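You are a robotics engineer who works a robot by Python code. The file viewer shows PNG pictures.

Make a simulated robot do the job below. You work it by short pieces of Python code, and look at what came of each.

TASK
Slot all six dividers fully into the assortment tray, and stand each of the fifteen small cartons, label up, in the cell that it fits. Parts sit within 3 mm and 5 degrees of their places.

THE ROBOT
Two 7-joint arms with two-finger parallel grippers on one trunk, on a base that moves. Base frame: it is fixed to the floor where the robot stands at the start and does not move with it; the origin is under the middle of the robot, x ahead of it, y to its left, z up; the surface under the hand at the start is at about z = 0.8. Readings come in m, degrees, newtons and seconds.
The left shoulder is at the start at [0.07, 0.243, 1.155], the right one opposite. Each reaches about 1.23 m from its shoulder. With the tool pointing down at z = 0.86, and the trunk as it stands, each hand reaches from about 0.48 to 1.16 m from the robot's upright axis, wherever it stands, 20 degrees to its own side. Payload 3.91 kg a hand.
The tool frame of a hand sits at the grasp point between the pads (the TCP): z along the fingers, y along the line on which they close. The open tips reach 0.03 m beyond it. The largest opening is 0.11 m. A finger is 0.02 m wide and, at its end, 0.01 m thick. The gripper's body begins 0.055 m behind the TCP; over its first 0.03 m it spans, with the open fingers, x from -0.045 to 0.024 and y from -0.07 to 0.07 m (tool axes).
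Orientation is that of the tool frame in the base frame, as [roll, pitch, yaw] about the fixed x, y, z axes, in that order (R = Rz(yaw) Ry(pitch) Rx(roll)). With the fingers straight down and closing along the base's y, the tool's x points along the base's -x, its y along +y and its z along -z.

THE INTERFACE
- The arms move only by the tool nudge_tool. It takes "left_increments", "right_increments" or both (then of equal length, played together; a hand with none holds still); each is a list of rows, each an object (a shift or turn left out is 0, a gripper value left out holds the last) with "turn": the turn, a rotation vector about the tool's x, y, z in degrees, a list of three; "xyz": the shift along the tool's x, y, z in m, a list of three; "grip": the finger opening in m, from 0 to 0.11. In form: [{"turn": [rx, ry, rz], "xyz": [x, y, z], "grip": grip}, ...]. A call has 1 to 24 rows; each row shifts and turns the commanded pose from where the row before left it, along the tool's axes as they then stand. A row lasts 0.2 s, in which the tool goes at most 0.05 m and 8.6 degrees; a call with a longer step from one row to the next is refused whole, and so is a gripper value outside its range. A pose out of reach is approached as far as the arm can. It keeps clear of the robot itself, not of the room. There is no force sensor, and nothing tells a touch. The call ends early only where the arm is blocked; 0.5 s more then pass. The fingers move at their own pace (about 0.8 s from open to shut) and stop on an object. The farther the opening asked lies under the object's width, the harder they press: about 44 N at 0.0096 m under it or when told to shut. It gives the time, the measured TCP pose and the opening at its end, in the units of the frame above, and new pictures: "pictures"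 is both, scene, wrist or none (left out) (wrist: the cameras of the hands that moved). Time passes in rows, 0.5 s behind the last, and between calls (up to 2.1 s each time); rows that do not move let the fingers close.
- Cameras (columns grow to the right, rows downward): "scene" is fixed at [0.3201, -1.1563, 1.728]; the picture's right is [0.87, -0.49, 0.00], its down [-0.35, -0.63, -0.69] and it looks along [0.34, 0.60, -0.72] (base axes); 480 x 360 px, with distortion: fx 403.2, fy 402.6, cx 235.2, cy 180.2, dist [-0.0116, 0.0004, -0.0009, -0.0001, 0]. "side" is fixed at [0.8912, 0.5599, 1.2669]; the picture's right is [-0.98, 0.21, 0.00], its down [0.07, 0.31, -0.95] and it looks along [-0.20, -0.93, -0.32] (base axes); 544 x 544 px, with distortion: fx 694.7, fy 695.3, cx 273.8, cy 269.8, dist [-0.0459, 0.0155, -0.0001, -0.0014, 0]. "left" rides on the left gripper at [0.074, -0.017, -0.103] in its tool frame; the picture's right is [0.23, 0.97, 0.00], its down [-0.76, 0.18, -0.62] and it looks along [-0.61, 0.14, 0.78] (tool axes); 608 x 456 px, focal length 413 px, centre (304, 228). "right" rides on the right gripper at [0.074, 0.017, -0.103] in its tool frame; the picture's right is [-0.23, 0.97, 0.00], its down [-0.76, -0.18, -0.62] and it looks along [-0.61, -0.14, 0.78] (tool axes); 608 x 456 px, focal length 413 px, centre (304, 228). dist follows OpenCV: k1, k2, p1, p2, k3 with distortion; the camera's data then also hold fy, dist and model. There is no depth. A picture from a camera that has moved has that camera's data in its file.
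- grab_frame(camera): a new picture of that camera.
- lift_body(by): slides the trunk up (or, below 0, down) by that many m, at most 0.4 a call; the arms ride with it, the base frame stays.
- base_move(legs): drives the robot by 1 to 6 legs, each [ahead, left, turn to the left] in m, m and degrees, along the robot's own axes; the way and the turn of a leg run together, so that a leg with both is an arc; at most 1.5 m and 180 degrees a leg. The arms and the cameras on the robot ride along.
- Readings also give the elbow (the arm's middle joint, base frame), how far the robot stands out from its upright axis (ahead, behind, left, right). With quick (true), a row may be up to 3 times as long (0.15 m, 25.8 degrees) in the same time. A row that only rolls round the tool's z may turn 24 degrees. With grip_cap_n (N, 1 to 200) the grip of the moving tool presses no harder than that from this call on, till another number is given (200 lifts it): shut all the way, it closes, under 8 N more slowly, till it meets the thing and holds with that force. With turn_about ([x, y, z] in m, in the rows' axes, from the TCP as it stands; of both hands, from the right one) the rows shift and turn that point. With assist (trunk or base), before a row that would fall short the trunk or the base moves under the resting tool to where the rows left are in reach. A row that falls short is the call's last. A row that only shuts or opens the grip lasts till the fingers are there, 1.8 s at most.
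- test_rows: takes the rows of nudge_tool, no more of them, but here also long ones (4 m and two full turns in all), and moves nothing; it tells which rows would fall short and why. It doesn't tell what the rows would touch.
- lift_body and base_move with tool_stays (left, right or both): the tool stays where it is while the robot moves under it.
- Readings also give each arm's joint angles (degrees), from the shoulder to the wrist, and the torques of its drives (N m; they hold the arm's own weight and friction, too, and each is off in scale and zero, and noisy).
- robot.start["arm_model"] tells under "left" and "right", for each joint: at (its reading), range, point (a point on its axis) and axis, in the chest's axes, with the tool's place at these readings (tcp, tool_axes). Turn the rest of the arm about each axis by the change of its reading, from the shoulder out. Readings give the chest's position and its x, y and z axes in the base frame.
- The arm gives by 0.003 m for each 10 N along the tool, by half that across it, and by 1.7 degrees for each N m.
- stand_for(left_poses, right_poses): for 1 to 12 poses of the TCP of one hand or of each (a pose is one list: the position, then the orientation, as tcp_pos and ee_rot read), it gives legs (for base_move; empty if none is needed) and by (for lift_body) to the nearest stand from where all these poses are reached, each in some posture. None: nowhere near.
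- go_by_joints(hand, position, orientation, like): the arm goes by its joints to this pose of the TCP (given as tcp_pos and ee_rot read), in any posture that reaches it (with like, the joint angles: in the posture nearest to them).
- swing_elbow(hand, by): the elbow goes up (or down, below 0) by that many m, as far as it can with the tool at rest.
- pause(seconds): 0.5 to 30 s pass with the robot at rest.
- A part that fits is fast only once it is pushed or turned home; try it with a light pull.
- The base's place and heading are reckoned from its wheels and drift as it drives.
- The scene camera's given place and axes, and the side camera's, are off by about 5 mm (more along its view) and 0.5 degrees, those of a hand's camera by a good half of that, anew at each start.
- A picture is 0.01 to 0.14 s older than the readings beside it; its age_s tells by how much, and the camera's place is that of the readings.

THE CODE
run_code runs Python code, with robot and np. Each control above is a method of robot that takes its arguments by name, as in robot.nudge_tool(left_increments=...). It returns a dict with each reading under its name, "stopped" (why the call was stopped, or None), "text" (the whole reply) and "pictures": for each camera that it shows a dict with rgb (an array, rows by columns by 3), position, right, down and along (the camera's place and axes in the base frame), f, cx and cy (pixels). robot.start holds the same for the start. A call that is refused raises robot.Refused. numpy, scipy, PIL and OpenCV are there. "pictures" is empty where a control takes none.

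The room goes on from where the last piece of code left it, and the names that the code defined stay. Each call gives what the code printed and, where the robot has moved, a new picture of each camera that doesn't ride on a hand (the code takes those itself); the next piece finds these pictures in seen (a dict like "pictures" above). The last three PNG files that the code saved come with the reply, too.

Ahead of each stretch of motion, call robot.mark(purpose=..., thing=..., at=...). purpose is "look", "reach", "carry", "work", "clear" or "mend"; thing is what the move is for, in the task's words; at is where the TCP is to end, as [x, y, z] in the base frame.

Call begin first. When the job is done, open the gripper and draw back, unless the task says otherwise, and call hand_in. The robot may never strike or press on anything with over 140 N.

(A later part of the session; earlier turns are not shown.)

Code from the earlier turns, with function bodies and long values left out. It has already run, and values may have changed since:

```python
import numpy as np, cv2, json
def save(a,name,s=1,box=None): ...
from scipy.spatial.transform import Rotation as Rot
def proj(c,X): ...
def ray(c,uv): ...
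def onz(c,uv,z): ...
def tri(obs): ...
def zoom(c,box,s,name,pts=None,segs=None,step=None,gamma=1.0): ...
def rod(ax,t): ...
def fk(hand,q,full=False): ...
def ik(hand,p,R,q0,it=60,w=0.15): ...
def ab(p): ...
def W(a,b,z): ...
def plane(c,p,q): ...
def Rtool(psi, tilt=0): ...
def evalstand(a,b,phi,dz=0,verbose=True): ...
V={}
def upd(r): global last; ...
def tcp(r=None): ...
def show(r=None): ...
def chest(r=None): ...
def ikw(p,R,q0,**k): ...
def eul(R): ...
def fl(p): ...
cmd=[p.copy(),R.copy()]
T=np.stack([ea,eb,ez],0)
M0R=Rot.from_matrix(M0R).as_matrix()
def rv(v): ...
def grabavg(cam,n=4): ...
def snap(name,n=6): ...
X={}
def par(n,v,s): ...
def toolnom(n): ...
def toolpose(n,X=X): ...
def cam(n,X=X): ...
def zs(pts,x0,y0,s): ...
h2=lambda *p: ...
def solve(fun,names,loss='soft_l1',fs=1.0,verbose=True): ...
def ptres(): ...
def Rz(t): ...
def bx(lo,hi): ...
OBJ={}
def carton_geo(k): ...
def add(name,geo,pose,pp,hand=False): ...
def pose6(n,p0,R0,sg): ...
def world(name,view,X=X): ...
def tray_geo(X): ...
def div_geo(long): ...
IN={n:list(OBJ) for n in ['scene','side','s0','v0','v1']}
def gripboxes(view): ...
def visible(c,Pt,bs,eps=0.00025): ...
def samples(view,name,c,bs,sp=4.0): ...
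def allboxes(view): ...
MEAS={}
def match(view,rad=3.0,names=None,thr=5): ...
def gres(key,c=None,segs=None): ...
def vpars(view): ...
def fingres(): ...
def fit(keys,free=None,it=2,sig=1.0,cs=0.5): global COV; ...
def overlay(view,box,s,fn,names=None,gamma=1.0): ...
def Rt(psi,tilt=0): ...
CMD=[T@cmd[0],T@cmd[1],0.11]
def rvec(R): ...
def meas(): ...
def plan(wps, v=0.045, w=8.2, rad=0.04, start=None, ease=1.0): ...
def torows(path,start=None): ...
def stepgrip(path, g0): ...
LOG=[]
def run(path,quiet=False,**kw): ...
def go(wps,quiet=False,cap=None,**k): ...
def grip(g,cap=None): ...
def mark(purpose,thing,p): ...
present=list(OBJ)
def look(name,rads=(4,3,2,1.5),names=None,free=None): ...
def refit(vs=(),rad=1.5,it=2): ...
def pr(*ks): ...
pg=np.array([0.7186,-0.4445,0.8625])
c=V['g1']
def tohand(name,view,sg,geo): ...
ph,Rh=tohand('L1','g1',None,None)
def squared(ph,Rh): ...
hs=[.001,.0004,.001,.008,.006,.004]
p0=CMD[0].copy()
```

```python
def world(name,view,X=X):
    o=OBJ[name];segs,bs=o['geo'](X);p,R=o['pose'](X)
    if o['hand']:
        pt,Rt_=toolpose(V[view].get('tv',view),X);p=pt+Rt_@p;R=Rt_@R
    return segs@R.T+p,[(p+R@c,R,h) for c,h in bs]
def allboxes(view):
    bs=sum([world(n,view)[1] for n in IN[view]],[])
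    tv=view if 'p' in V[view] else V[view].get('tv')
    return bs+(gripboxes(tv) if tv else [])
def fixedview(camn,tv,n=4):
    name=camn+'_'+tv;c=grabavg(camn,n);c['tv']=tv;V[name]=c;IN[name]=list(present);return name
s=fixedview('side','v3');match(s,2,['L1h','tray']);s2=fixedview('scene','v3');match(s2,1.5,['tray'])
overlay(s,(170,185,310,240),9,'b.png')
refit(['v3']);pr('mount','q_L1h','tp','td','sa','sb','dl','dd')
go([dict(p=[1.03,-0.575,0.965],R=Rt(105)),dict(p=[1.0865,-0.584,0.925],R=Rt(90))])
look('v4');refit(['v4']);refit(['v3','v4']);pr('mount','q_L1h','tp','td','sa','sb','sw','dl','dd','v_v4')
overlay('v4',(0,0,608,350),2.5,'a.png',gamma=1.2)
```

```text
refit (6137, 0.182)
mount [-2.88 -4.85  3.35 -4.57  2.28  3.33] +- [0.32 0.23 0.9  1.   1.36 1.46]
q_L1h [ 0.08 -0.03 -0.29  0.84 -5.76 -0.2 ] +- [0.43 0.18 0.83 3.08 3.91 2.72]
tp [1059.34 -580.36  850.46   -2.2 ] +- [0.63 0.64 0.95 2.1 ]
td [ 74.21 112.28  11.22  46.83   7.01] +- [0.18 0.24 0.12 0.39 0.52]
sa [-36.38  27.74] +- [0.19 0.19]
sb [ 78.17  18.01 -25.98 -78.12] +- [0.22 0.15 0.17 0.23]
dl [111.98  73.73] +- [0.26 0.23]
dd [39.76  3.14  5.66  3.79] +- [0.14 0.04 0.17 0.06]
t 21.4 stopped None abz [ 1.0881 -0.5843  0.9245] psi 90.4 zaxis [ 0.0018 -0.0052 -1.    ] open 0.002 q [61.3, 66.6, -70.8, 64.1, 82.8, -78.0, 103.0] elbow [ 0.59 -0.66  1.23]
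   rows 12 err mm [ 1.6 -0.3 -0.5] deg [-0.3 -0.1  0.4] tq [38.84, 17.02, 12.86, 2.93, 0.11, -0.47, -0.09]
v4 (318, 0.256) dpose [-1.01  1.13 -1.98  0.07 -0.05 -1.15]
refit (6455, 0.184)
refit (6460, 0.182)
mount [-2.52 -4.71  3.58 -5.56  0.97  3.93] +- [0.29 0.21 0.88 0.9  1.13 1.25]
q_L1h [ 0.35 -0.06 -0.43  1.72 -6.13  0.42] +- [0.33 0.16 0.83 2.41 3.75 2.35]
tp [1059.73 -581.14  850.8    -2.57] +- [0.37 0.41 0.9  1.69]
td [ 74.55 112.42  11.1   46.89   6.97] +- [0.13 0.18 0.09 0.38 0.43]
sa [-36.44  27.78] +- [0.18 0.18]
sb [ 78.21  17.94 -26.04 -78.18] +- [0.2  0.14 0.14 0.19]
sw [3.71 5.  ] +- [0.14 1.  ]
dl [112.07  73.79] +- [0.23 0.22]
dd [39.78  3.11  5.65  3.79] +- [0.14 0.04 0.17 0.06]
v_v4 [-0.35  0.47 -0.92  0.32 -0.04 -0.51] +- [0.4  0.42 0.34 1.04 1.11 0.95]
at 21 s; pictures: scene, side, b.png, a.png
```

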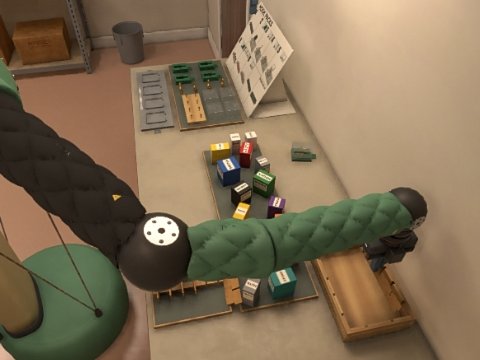

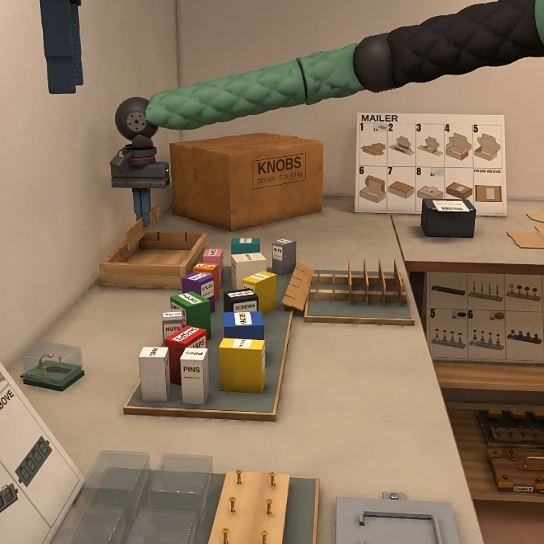

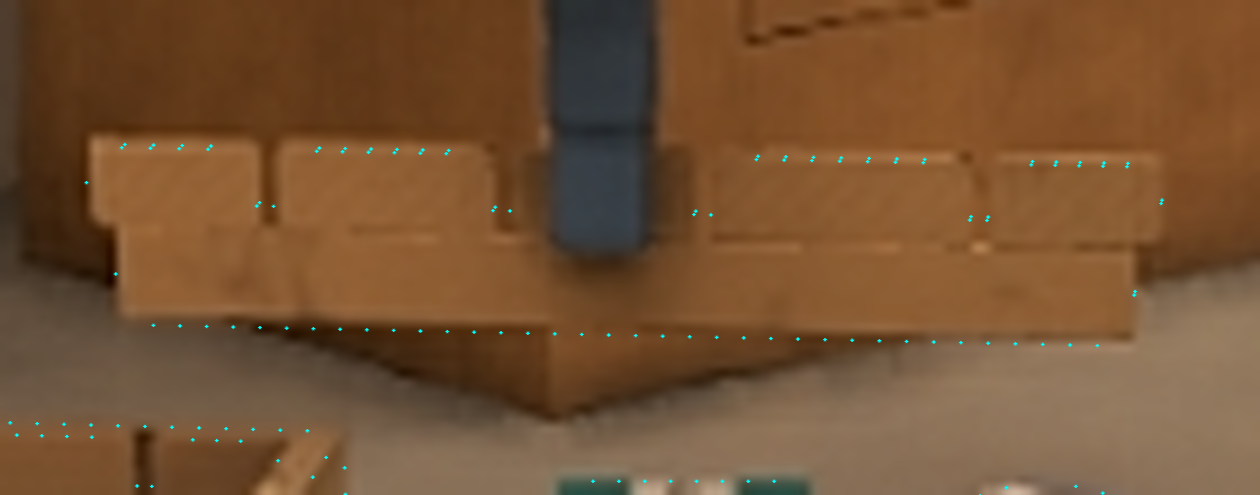

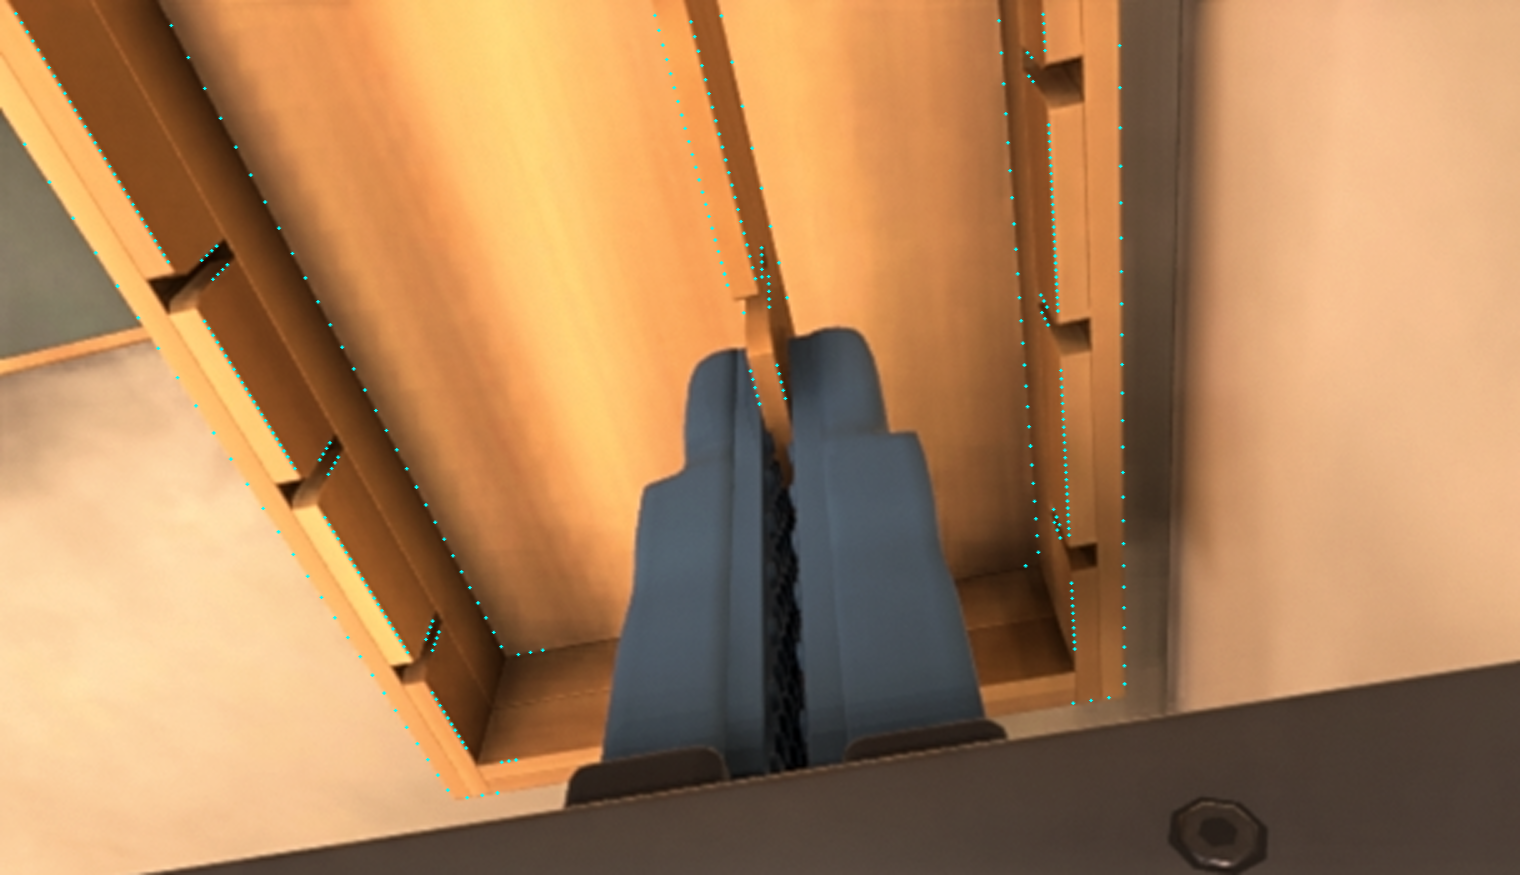

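```python
par('tc',[0.0035,0.0056],[.001,.001]);par('dc',[0.0035],.001)
_tg=tray_geo
def tray_geo2(X):
    s,bs=_tg(X);A,B,w,H,f=X['td'];m,sd=X['tc'];e=[]
    for i in(-1,1):
        for b in X['sb']:
            e+=[[(i*A,b+j*m,0),(i*(A+sd),b+j*m,0)] for j in(-1,1)]+[[(i*(A+sd),b-m,0),(i*(A+sd),b+m,0)]]
        for a in X['sa']:
            e+=[[(a+j*m,i*B,0),(a+j*m,i*(B+sd),0)] for j in(-1,1)]+[[(a-m,i*(B+sd),0),(a+m,i*(B+sd),0)]]
    return np.r_[s,np.array(e)],bs
OBJ['tray']['geo']=tray_geo2;OBJ['tray']['pars'].append('tc')
_dg=div_geo
def div_geo(long):
    g0,ps=_dg(long)
    if not long: return g0,ps
    def g(X):
        s,bs=g0(X);t=X['dd'][1];m=X['dc'][0]
        return np.r_[s,np.array([[(x+j*m,-t/2,0),(x+j*m,t/2,0)] for x in np.sort(X['sb']) for j in(-1,1)])],bs
    return g,ps+['dc']
for n in ['L1','L2','L1h']: OBJ[n]['geo']=div_geo(True)[0];OBJ[n]['pars'].append('dc')
def gripboxes(view):
    p,R=toolpose(view);o=V[view]['open']/2;bs=[]
    for s in(-1,1):
        bs+=[(p+R@np.array([0,s*(o+.0062),-0.016]),R,np.array([.0103,.0055,.0435])),(p+R@np.array([0,s*(o+.0085),-0.03]),R,np.array([.011,.008,.034]))]
    return bs
IN['g1'].append('L1h')
for rad in(3,2,1.5):
    for v in ['v2','g1','v3','v4']: match(v,rad)
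    print(fit(list(MEAS)))
pr('mount','q_L1h','tp','td','sa','sb','sw','tc','dc','dl','dd','v_v4','fing')
def rel(name,view):
    # pose of a held thing in the tray frame
    p,R=OBJ[name]['pose'](X);pt,Rt_=toolpose(view)
    if OBJ[name]['hand']: p=pt+Rt_@p;R=Rt_@R
    tp,tR=OBJ['tray']['pose'](X);return tR.T@(p-tp),tR.T@R
def divreport(name,view,tgt,Rn):
    p,R=rel(name,view);d=np.degrees(rvec(R@Rn.T));H=X['dd'][0]
    print('top centre off mm',np.round((p-tgt)*1000,2),'bottom',np.round((p-R[:,2]*H-tgt+[0,0,H])*1000,2),'rot deg',np.round(d,2))
    pt,Rt_=toolpose(view);print('tool - cmd',np.round((pt-CMD[0])*1000,2),np.round(np.degrees(rvec(Rt_@CMD[1].T)),2))
divreport('L1h','v4',np.array([X['sa'][1],0,0]),Rz(np.pi/2))
overlay('v4',(40,0,480,330),3.4,'a.png',gamma=1.2);zoom(V['v1'],(240,130,330,215),10,'b.png',gamma=1.5);zoom(V['s0'],(380,90,460,180),10,'c.png',gamma=1.5)
```

```text
(6836, 0.189)
(6799, 0.189)
(6770, 0.188)
mount [-2.51 -4.62  3.77 -5.57  0.49  3.62] +- [0.28 0.2  0.87 0.86 1.09 1.21]
q_L1h [ 0.29  0.04 -0.49  4.07 -5.4   0.  ] +- [0.29 0.16 0.82 2.23 3.66 2.09]
tp [1059.74 -581.2   850.72   -3.02] +- [0.37 0.4  0.9  1.58]
td [ 74.54 112.41  11.1   46.91   6.97] +- [0.12 0.17 0.09 0.37 0.42]
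sa [-36.33  27.85] +- [0.16 0.18]
sb [ 78.22  17.98 -26.   -78.14] +- [0.2  0.12 0.12 0.15]
sw [3.71 5.  ] +- [0.14 1.  ]
tc [3.31 5.56] +- [0.06 0.08]
dc [3.54] +- [0.05]
dl [111.99  73.71] +- [0.22 0.21]
dd [39.78  3.07  5.64  3.8 ] +- [0.13 0.03 0.17 0.06]
v_v4 [-0.29  0.43 -0.95  0.31  0.53 -0.47] +- [0.4  0.42 0.33 0.99 0.99 0.88]
fing [ 9.55 27.14  0.51] +- [0.19 0.96 0.21]
top centre off mm [ 0.51  2.1  65.81] bottom [ 0.39  1.83 65.81] rot deg [-0.39  0.18  0.5 ]
tool - cmd [ 1.58  0.83 -1.48] [-0.15 -0.05  0.33]
at 21 s; pictures: a.png, b.png, c.png
```

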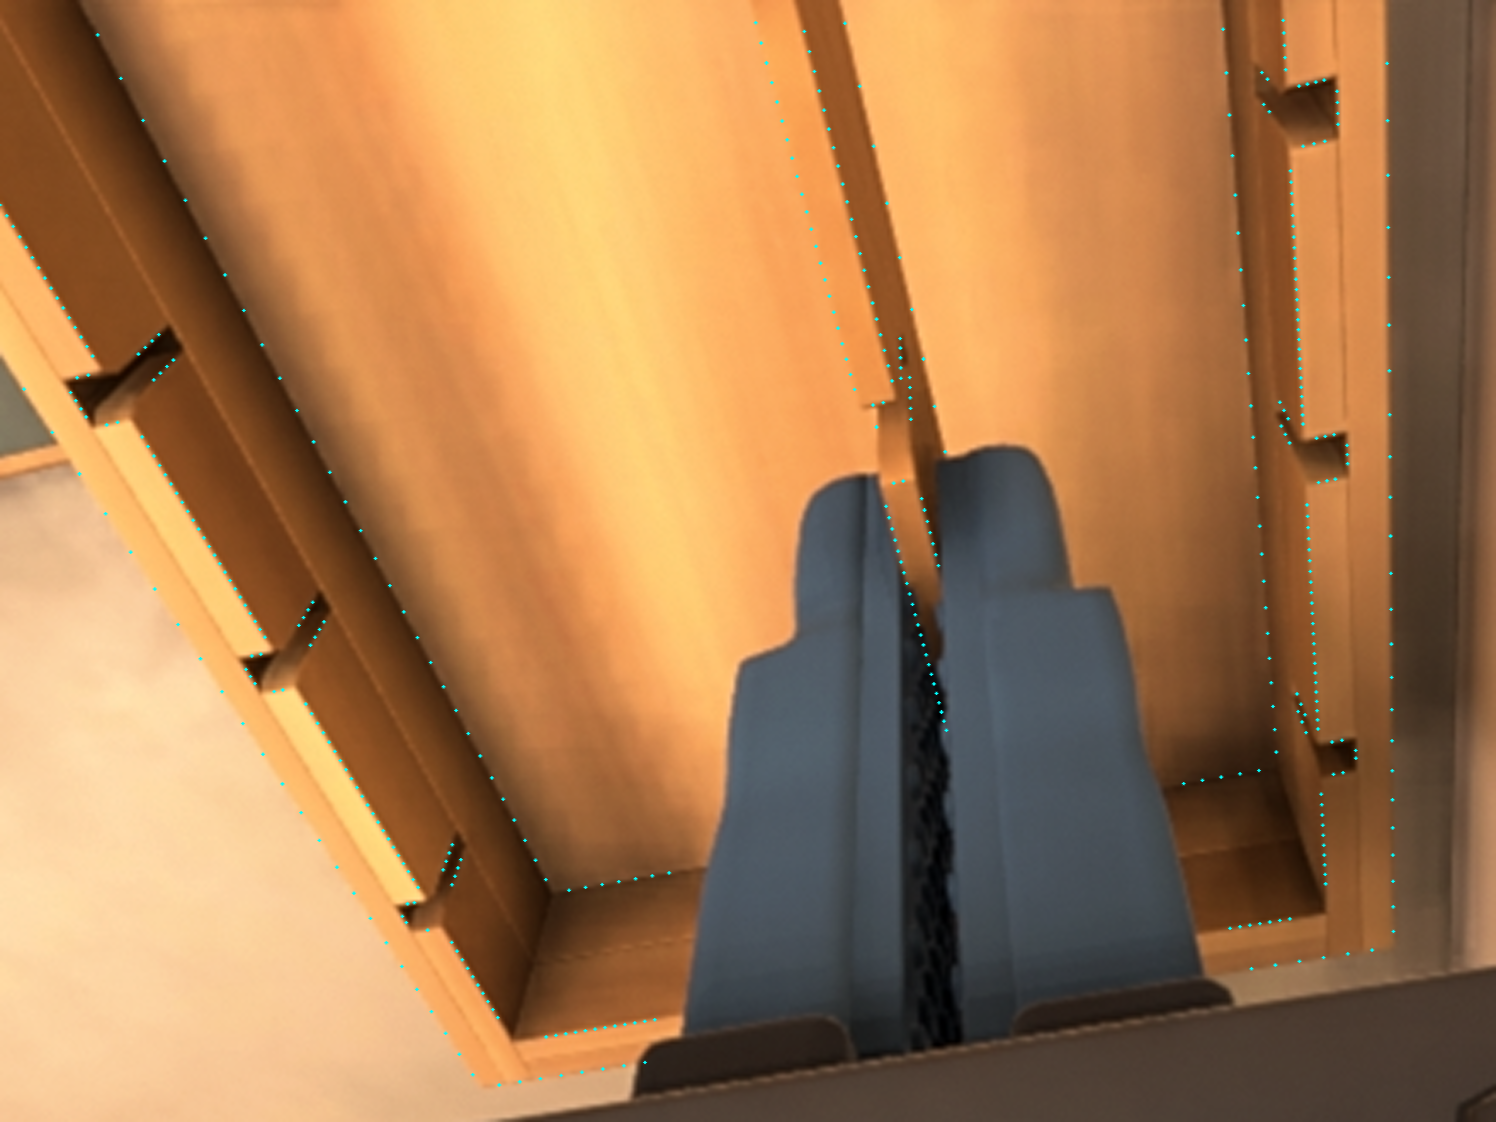

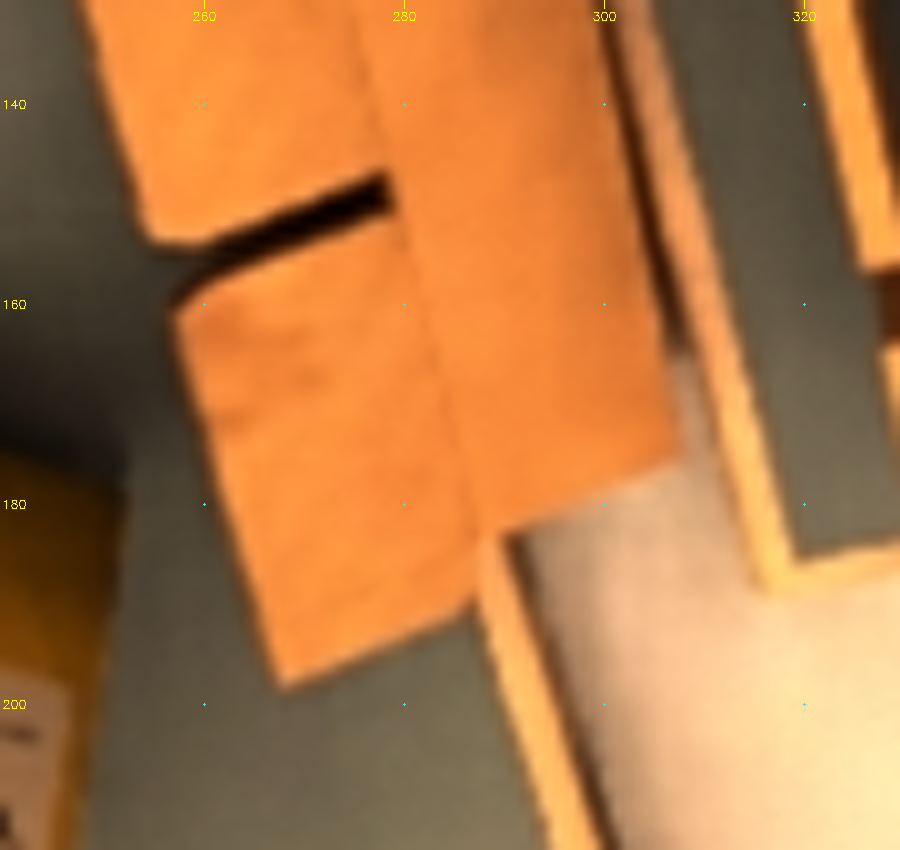

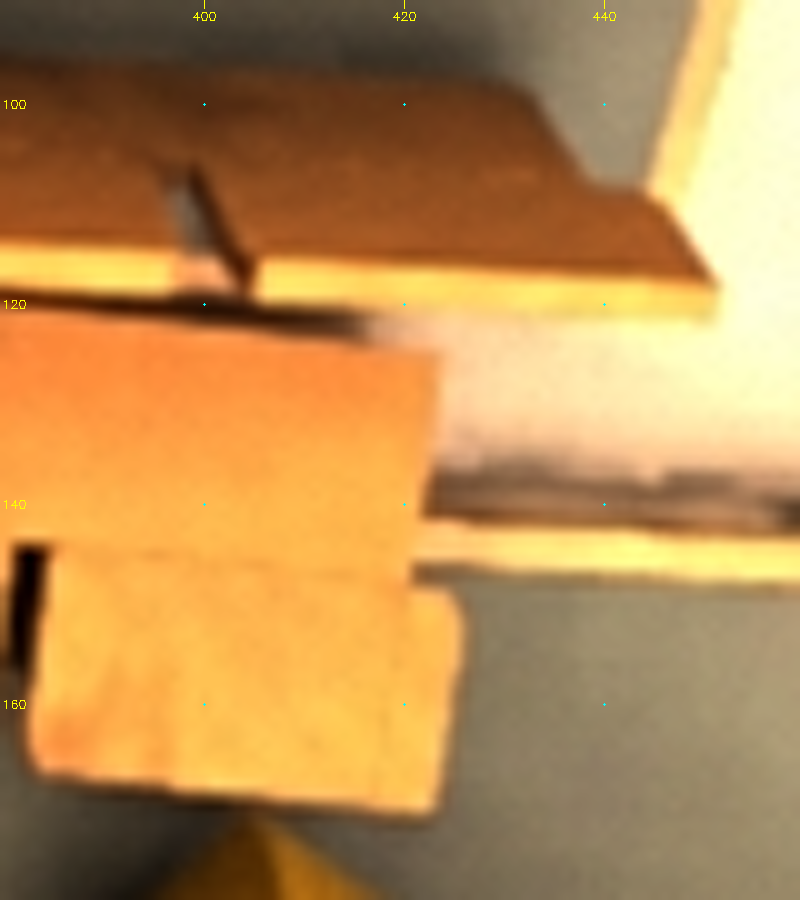

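```python
look('v4b',rads=(3,2,1.5));print(T@(V['v4b']['position']-V['v4']['position'])*1000)
divreport('L1h','v4b',np.array([X['sa'][1],0,0]),Rz(np.pi/2))
for n,c in V.items():
    if 'p' in c: print(n,np.round(c['R'].T@(c['position']-c['p'])*1000,1),np.round(np.degrees(rvec(np.stack([c['right'],c['down'],c['along']],1)@M0R.T@c['R'].T)),2),np.round(X.get('v_'+n,np.zeros(6))*1000,1))
```

```text
v4b (397, 0.131) dpose [-0.29  0.43 -0.94  0.35  0.53 -0.46]
[0. 0. 0.]
top centre off mm [ 0.5   2.1  65.82] bottom [ 0.38  1.83 65.82] rot deg [-0.39  0.18  0.5 ]
tool - cmd [ 1.57  0.83 -1.47] [-0.15 -0.05  0.33]
s0 [  73.1   18.4 -102.2] [ 0.12 -0.06 -0.03] [-0.  -0.  -0.1 -0.4 -0.1  0. ]
s1 [  72.8   16.7 -102.1] [-0.01 -0.05  0.1 ] [0. 0. 0. 0. 0. 0.]
v0 [  74.4   17.5 -101.4] [ 0.05 -0.01 -0.  ] [ 0.2  0.5  0.2  0.6 -1.7  0.3]
v0b [  74.4   17.5 -101.4] [ 0.05 -0.01 -0.  ] [0. 0. 0. 0. 0. 0.]
v1 [  73.4   17.4 -101.9] [-0.07  0.    0.01] [-0.2 -0.3  0.6 -0.   0.1  0.2]
v2 [  72.8   16.8 -101.2] [-0.07  0.1   0.14] [-0.  -0.3 -0.5 -0.2  0.3 -0.4]
g1 [  73.8   17.3 -101.6] [-0.18  0.05  0.1 ] [ 0.4  0.   0.6 -0.6  0.5  0.4]
v3 [  74.7   17.8 -103.1] [0.1  0.04 0.15] [ 0.1 -0.1  0.2 -0.1  0.5 -0.2]
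v4 [  74.9   17.8 -103.3] [ 0.26 -0.04 -0.09] [-0.3  0.4 -1.   0.3  0.5 -0.5]
v4b [  74.9   17.8 -103.3] [ 0.26 -0.04 -0.09] [-0.3  0.4 -0.9  0.3  0.5 -0.5]
at 21 s; pictures: none, as the robot has not moved
```

```python
def aim(name,view,tgt,Rn):
    # commanded tool pose that brings the held thing to (tgt,Rn) in the tray frame
    p,R=OBJ[name]['pose'](X);pt,Rt_=toolpose(view);tp,tR=OBJ['tray']['pose'](X)
    Rw=tR@Rn@R.T;pw=tp+tR@np.array(tgt)-Rw@p
    return CMD[0]+(pw-pt),Rw@Rt_.T@CMD[1]
tg=np.array([X['sa'][1],0,0]);Rn=Rz(np.pi/2)
p,R=aim('L1h','v4b',tg+[0,0,0.043],Rn)
go([dict(p=p,R=R,v=0.012)])
look('v5');divreport('L1h','v5',tg,Rn)
overlay('v5',(0,0,608,350),2.5,'a.png',gamma=1.2)
```

```text
t 23.0 stopped None abz [ 1.086  -0.5857  0.9035] psi 89.8 zaxis [-0.0017  0.0087 -1.    ] open 0.002 q [59.6, 65.9, -70.4, 62.5, 83.4, -76.4, 102.4] elbow [ 0.59 -0.66  1.22]
   rows 3 err mm [0.1 0.5 1.3] deg [0.11 0.28 0.3 ] tq [39.12, 17.68, 11.61, 3.02, 0.19, -0.49, -0.02]
v5 (372, 0.145) dpose [-0.26 -0.82 -1.34 -1.37 -0.42 -0.68]
top centre off mm [-0.83 -1.45 43.95] bottom [-1.02 -1.28 43.95] rot deg [ 0.25  0.27 -0.01]
tool - cmd [ 0.77 -0.65 -0.54] [0.1  0.21 0.32]
at 23 s; pictures: scene, side, a.png
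```

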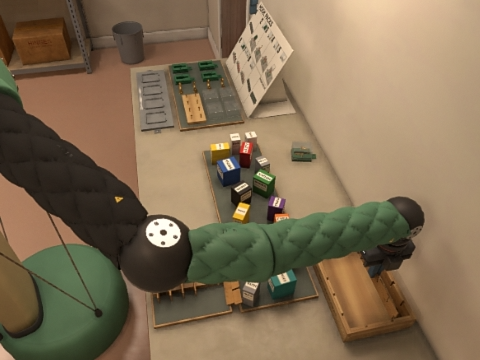

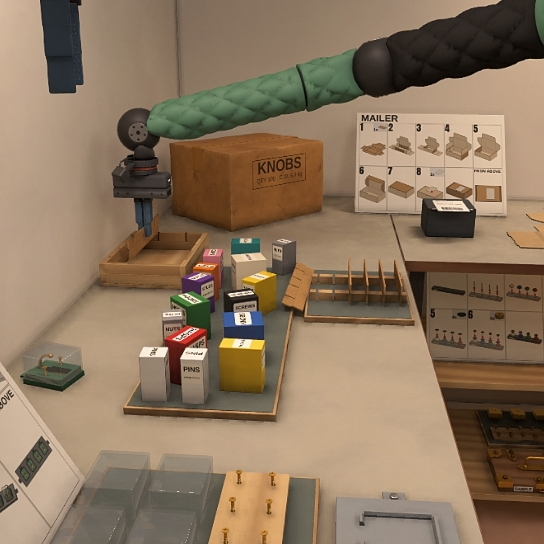

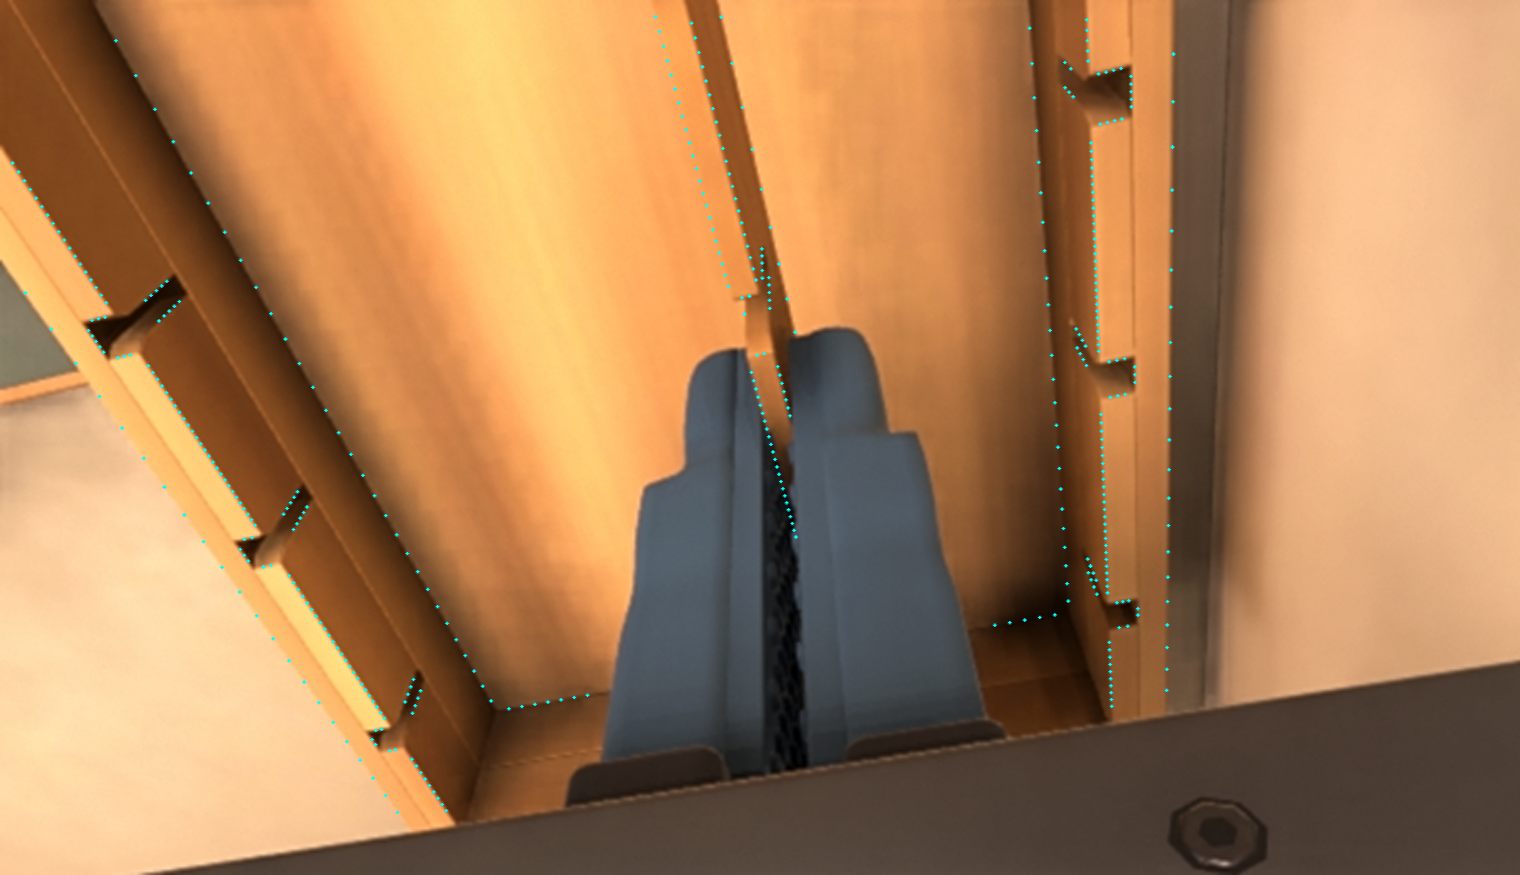

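```python
p,R=aim('L1h','v5',tg+[0,0,0.0415],Rn)
print((p-CMD[0])*1000,np.degrees(rvec(R@CMD[1].T)))
R=rv(0.5*rvec(R@CMD[1].T))@CMD[1]
go([dict(p=p,R=R,v=0.012)])
look('v6',rads=(3,2,1.5));divreport('L1h','v6',tg,Rn)
```

```text
[ 0.8003  1.4824 -2.4339] [-0.2542 -0.2701  0.0085]
t 23.7 stopped None abz [ 1.0867 -0.5856  0.8998] psi 89.2 zaxis [ 0.0053  0.0069 -1.    ] open 0.002 q [59.4, 65.9, -70.4, 62.7, 83.1, -75.9, 103.2] elbow [ 0.59 -0.66  1.22]
   rows 2 err mm [-0.  -0.9  0.1] deg [ 0.14  0.01 -0.3 ] tq [38.25, 17.85, 12.13, 1.92, 0.12, -0.42, 0.0]
v6 (373, 0.146) dpose [-0.71  0.18 -0.5  -0.9   0.46 -0.06]
top centre off mm [-0.67 -0.06 41.51] bottom [-0.62  0.02 41.51] rot deg [ 0.12 -0.07 -0.54]
tool - cmd [ 0.06 -0.73 -0.54] [ 0.1   0.01 -0.21]
at 24 s; pictures: scene, side
```

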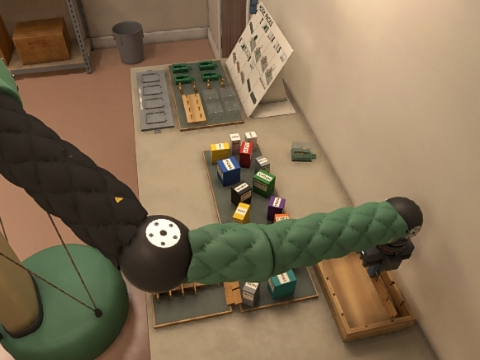

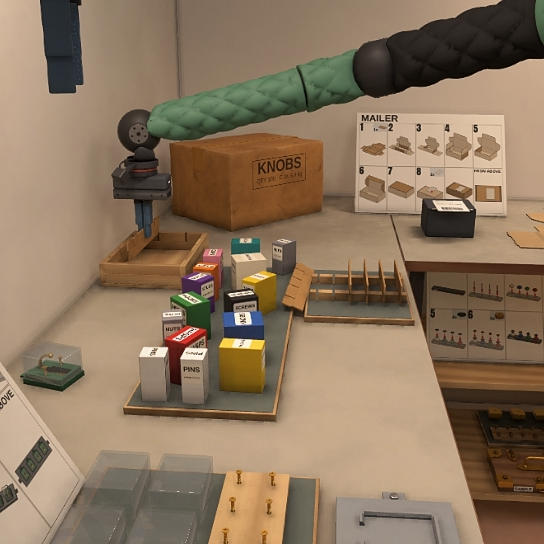

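```python
mark('carry','long divider',[1.0875,-0.585,0.858])
go([dict(p=CMD[0]+[0.0005,0,-0.008],R=Rz(np.radians(0.25))@CMD[1],v=0.006)])
look('v7',rads=(3,2,1.5));divreport('L1h','v7',tg,Rn)
```

```text
t 24.7 stopped None abz [ 1.0882 -0.5852  0.8932] psi 89.8 zaxis [ 0.0053  0.007  -1.    ] open 0.002 q [58.9, 65.4, -70.3, 62.0, 83.1, -75.4, 102.3] elbow [ 0.59 -0.65  1.22]
   rows 3 err mm [ 1.  -0.5  1.5] deg [0.14 0.01 0.05] tq [39.17, 18.61, 11.89, 2.72, 0.32, -0.28, 0.06]
v7 (363, 0.13) dpose [-0.79 -0.68 -1.2  -0.69  0.32 -0.97]
top centre off mm [-0.11 -0.51 33.22] bottom [-0.08 -0.41 33.22] rot deg [ 0.14 -0.05 -0.01]
tool - cmd [ 0.15 -1.18 -0.83] [0.11 0.03 0.07]
at 25 s; pictures: scene, side
```

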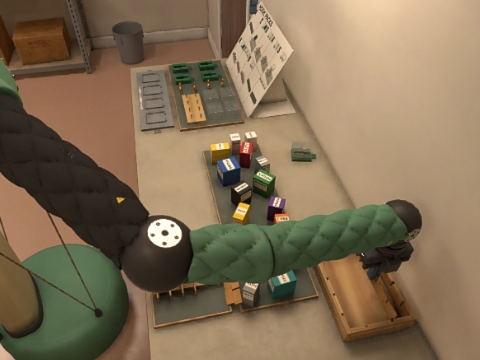

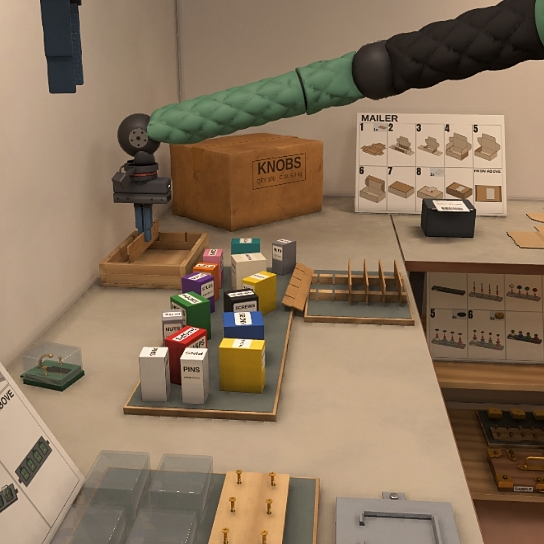

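```python
go([dict(p=CMD[0]+[0.0,0.0004,-0.021],v=0.008)])
look('v8',rads=(4,3,2,1.5));divreport('L1h','v8',tg,Rn)
overlay('v8',(0,0,608,350),2.5,'a.png',gamma=1.2)
```

```text
t 25.8 stopped None abz [ 1.0876 -0.5848  0.8702] psi 89.9 zaxis [ 0.007  0.007 -1.   ] open 0.002 q [57.6, 64.5, -70.2, 60.7, 83.0, -74.0, 101.8] elbow [ 0.6  -0.65  1.21]
   rows 4 err mm [ 0.4 -0.5 -0.5] deg [ 0.14 -0.09  0.14] tq [37.9, 20.31, 10.53, 3.28, 0.23, -0.56, -0.06]
v8 (335, 0.178) dpose [-0.29 -0.27 -0.14 -0.34  0.67  0.21]
top centre off mm [-0.41  0.33 12.23] bottom [-0.33  0.49 12.23] rot deg [ 0.23 -0.12  0.06]
tool - cmd [-0.15 -0.74 -0.83] [ 0.21 -0.04  0.14]
at 26 s; pictures: scene, side, a.png
```

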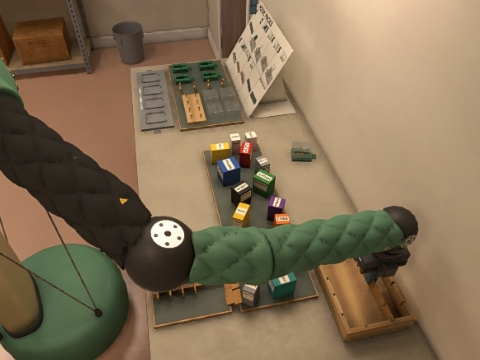

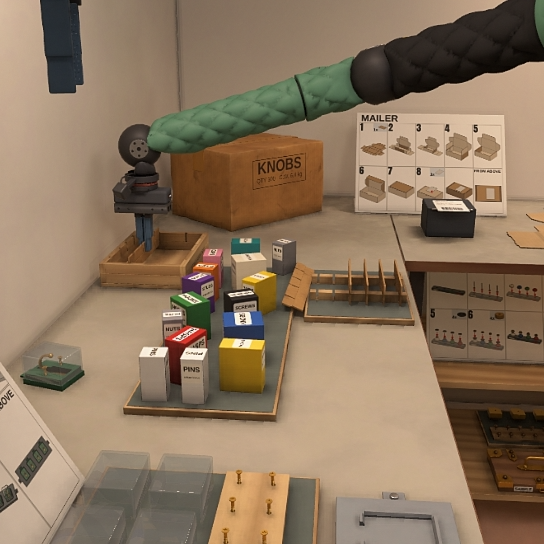

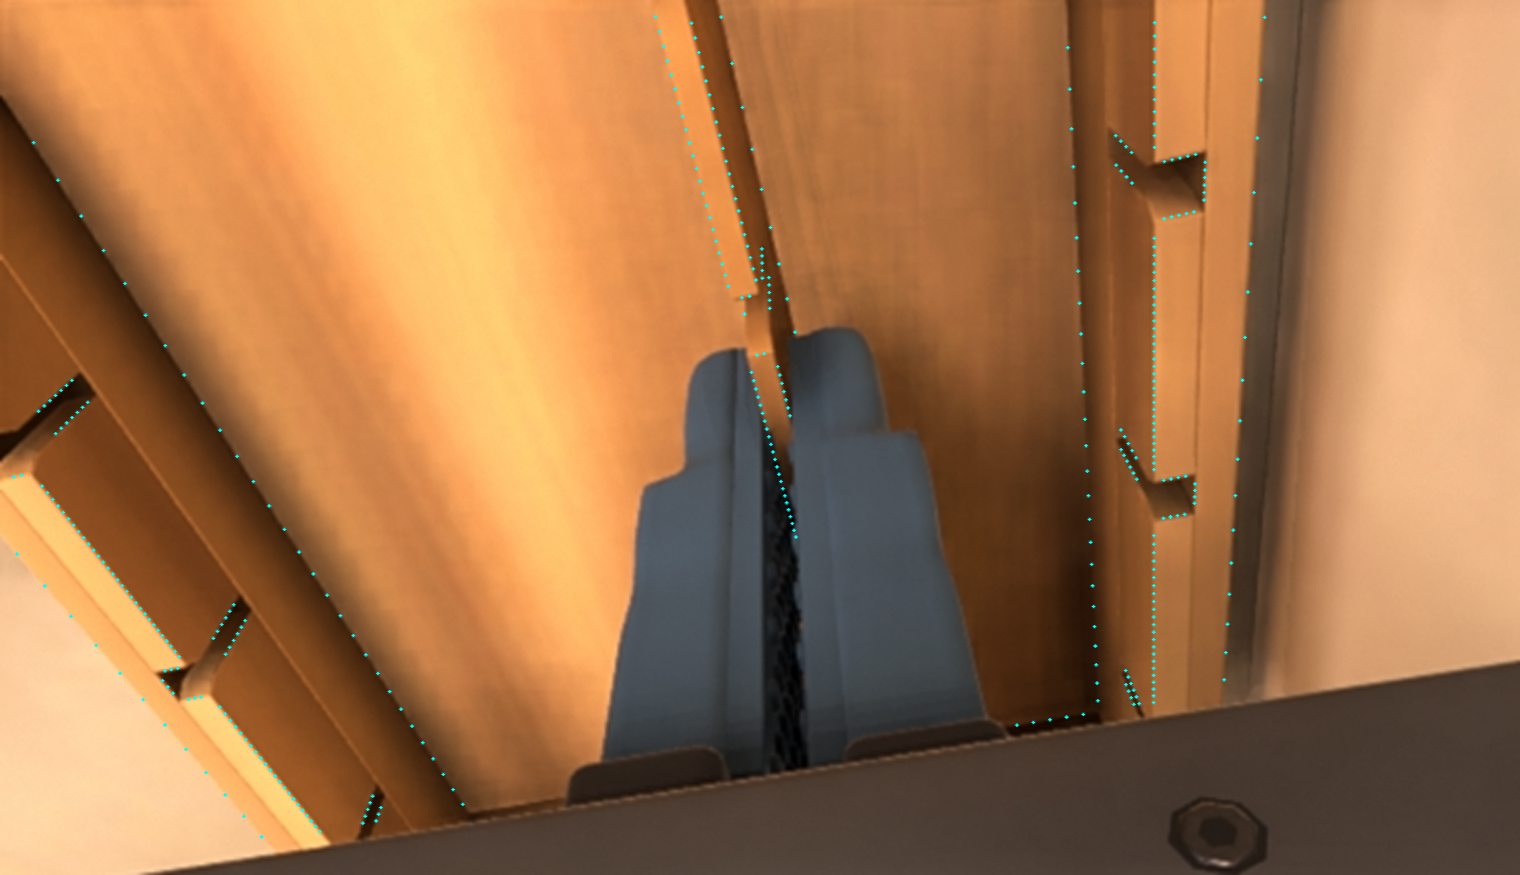

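```python
mark('work','long divider',[1.0875,-0.585,0.858])
go([dict(p=CMD[0]+[0.0002,0.0,-0.0152],v=0.006)])
look('v9',rads=(4,3,2,1.5),free=['q_L1h'][:0]);divreport('L1h','v9',tg,Rn)
overlay('v9',(0,0,608,350),2.5,'a.png',gamma=1.2)
s=fixedview('side','v9');overlay(s,(90,215,220,300),9,'b.png',names=['L1h'])
```

```text
t 26.9 stopped None abz [ 1.0876 -0.585   0.859 ] psi 89.8 zaxis [ 0.0087 -0.0035 -1.    ] open 0.002 q [56.9, 63.7, -70.2, 59.6, 82.6, -73.1, 101.6] elbow [ 0.6  -0.64  1.2 ]
   rows 4 err mm [ 0.1 -0.7  3.5] deg [-0.46 -0.19  0.05] tq [34.5, 14.69, 9.21, 3.2, 1.0, -0.73, -0.24]
v9 (294, 0.144) dpose [-0.64  0.24 -1.01  0.37  0.11 -0.74]
top centre off mm [0.12 0.32 0.2 ] bottom [0.27 0.09 0.2 ] rot deg [-0.33 -0.22 -0.03]
tool - cmd [ 0.16 -0.69  2.38] [-0.35 -0.14  0.04]
at 27 s; pictures: scene, side, a.png, b.png
```

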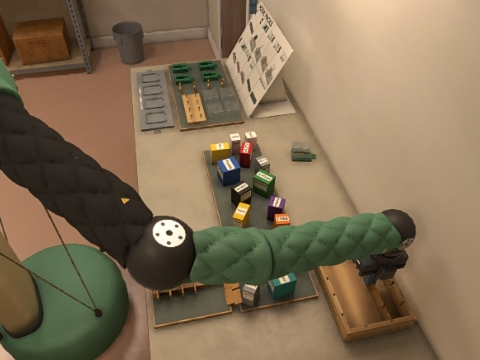

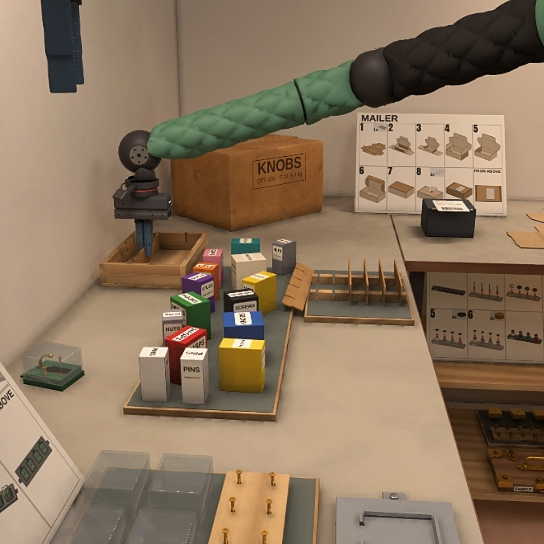

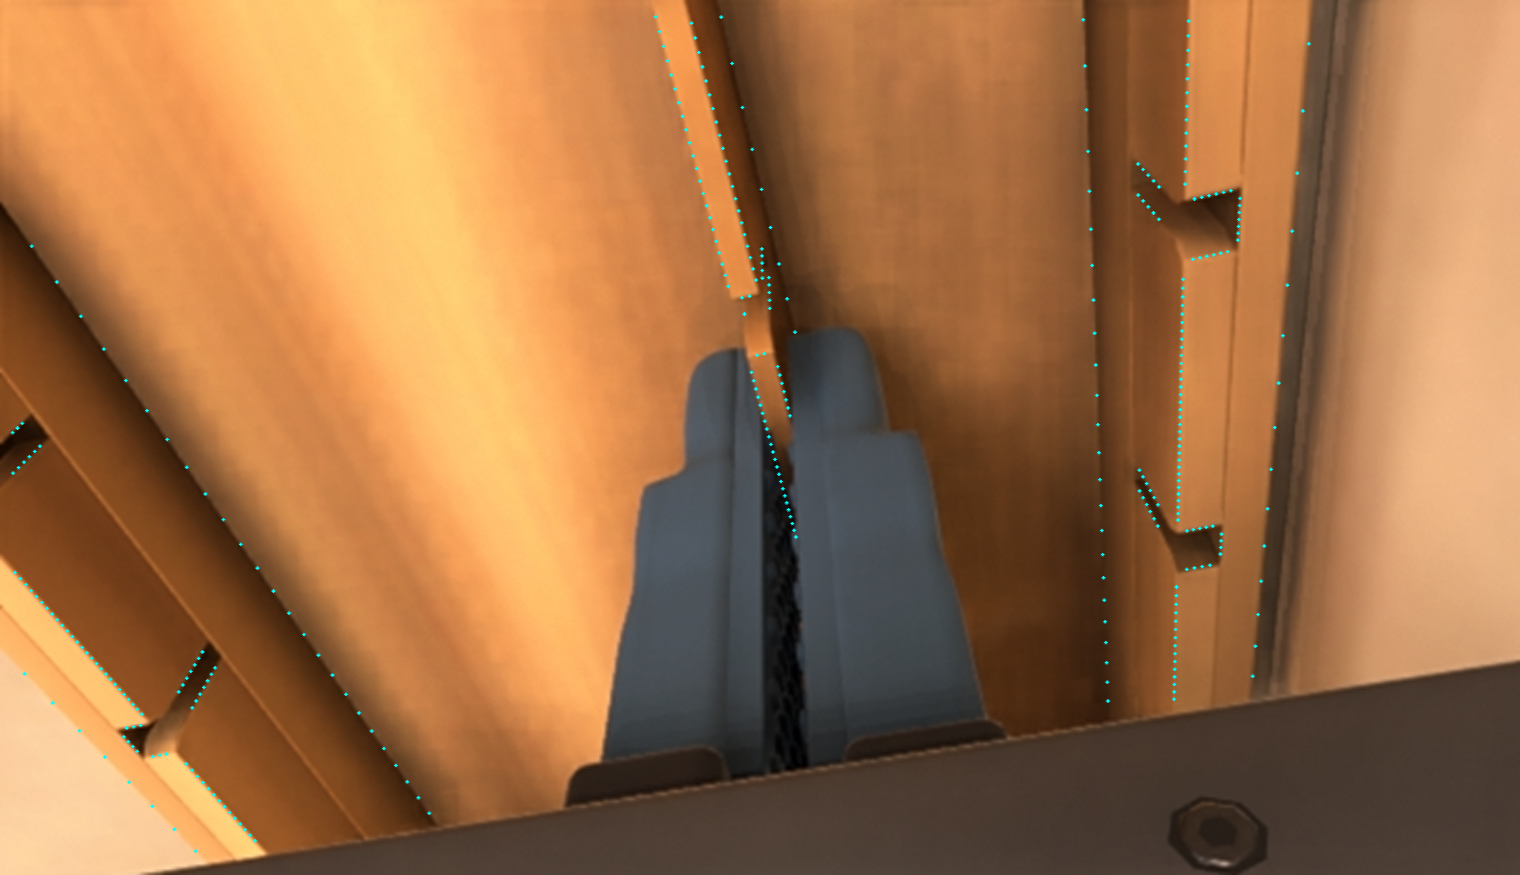

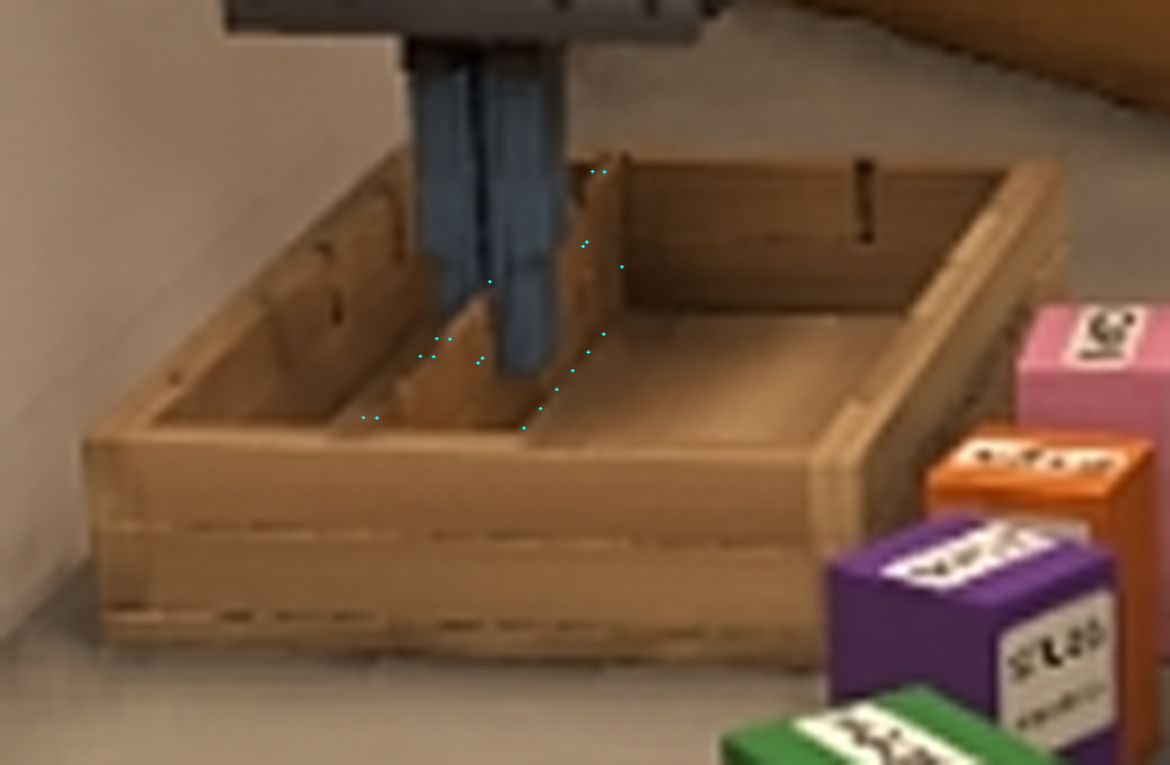

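```python
refit(['v5','v7','v8','v9']);pr('mount','fing','zm','tp','td','dd','dl')
print(OBJ['L2']['pose'](X))
zoom(V['g1'],(120,0,290,130),7,'a.png',gamma=0.55)
zoom(V['side'],(272,250,325,325),14,'b.png',gamma=0.6,step=10)
zoom(V['scene'],(210,280,260,320),20,'c.png',gamma=0.6,step=10)
```

```text
refit (8903, 0.172)
mount [-2.37 -4.55  3.73 -6.51  0.06  3.01] +- [0.26 0.18 0.86 0.6  0.91 1.06]
fing [ 9.56 27.1   0.53] +- [0.19 0.94 0.21]
zm [814.26] +- [0.89]
tp [1060.   -581.16  851.35   -2.1 ] +- [0.2  0.26 0.87 1.33]
td [ 74.64 112.44  11.01  46.96   7.03] +- [0.09 0.13 0.04 0.36 0.37]
dd [39.8   3.01  5.63  3.79] +- [0.13 0.03 0.17 0.06]
dl [112.07  73.76] +- [0.21 0.21]
(array([ 0.771 , -0.4518,  0.8318]), array([[ 0.0547, -0.4271,  0.9025],
       [ 0.9985,  0.0229, -0.0497],
       [ 0.0005,  0.9039,  0.4277]]))
at 27 s; pictures: a.png, b.png, c.png
```

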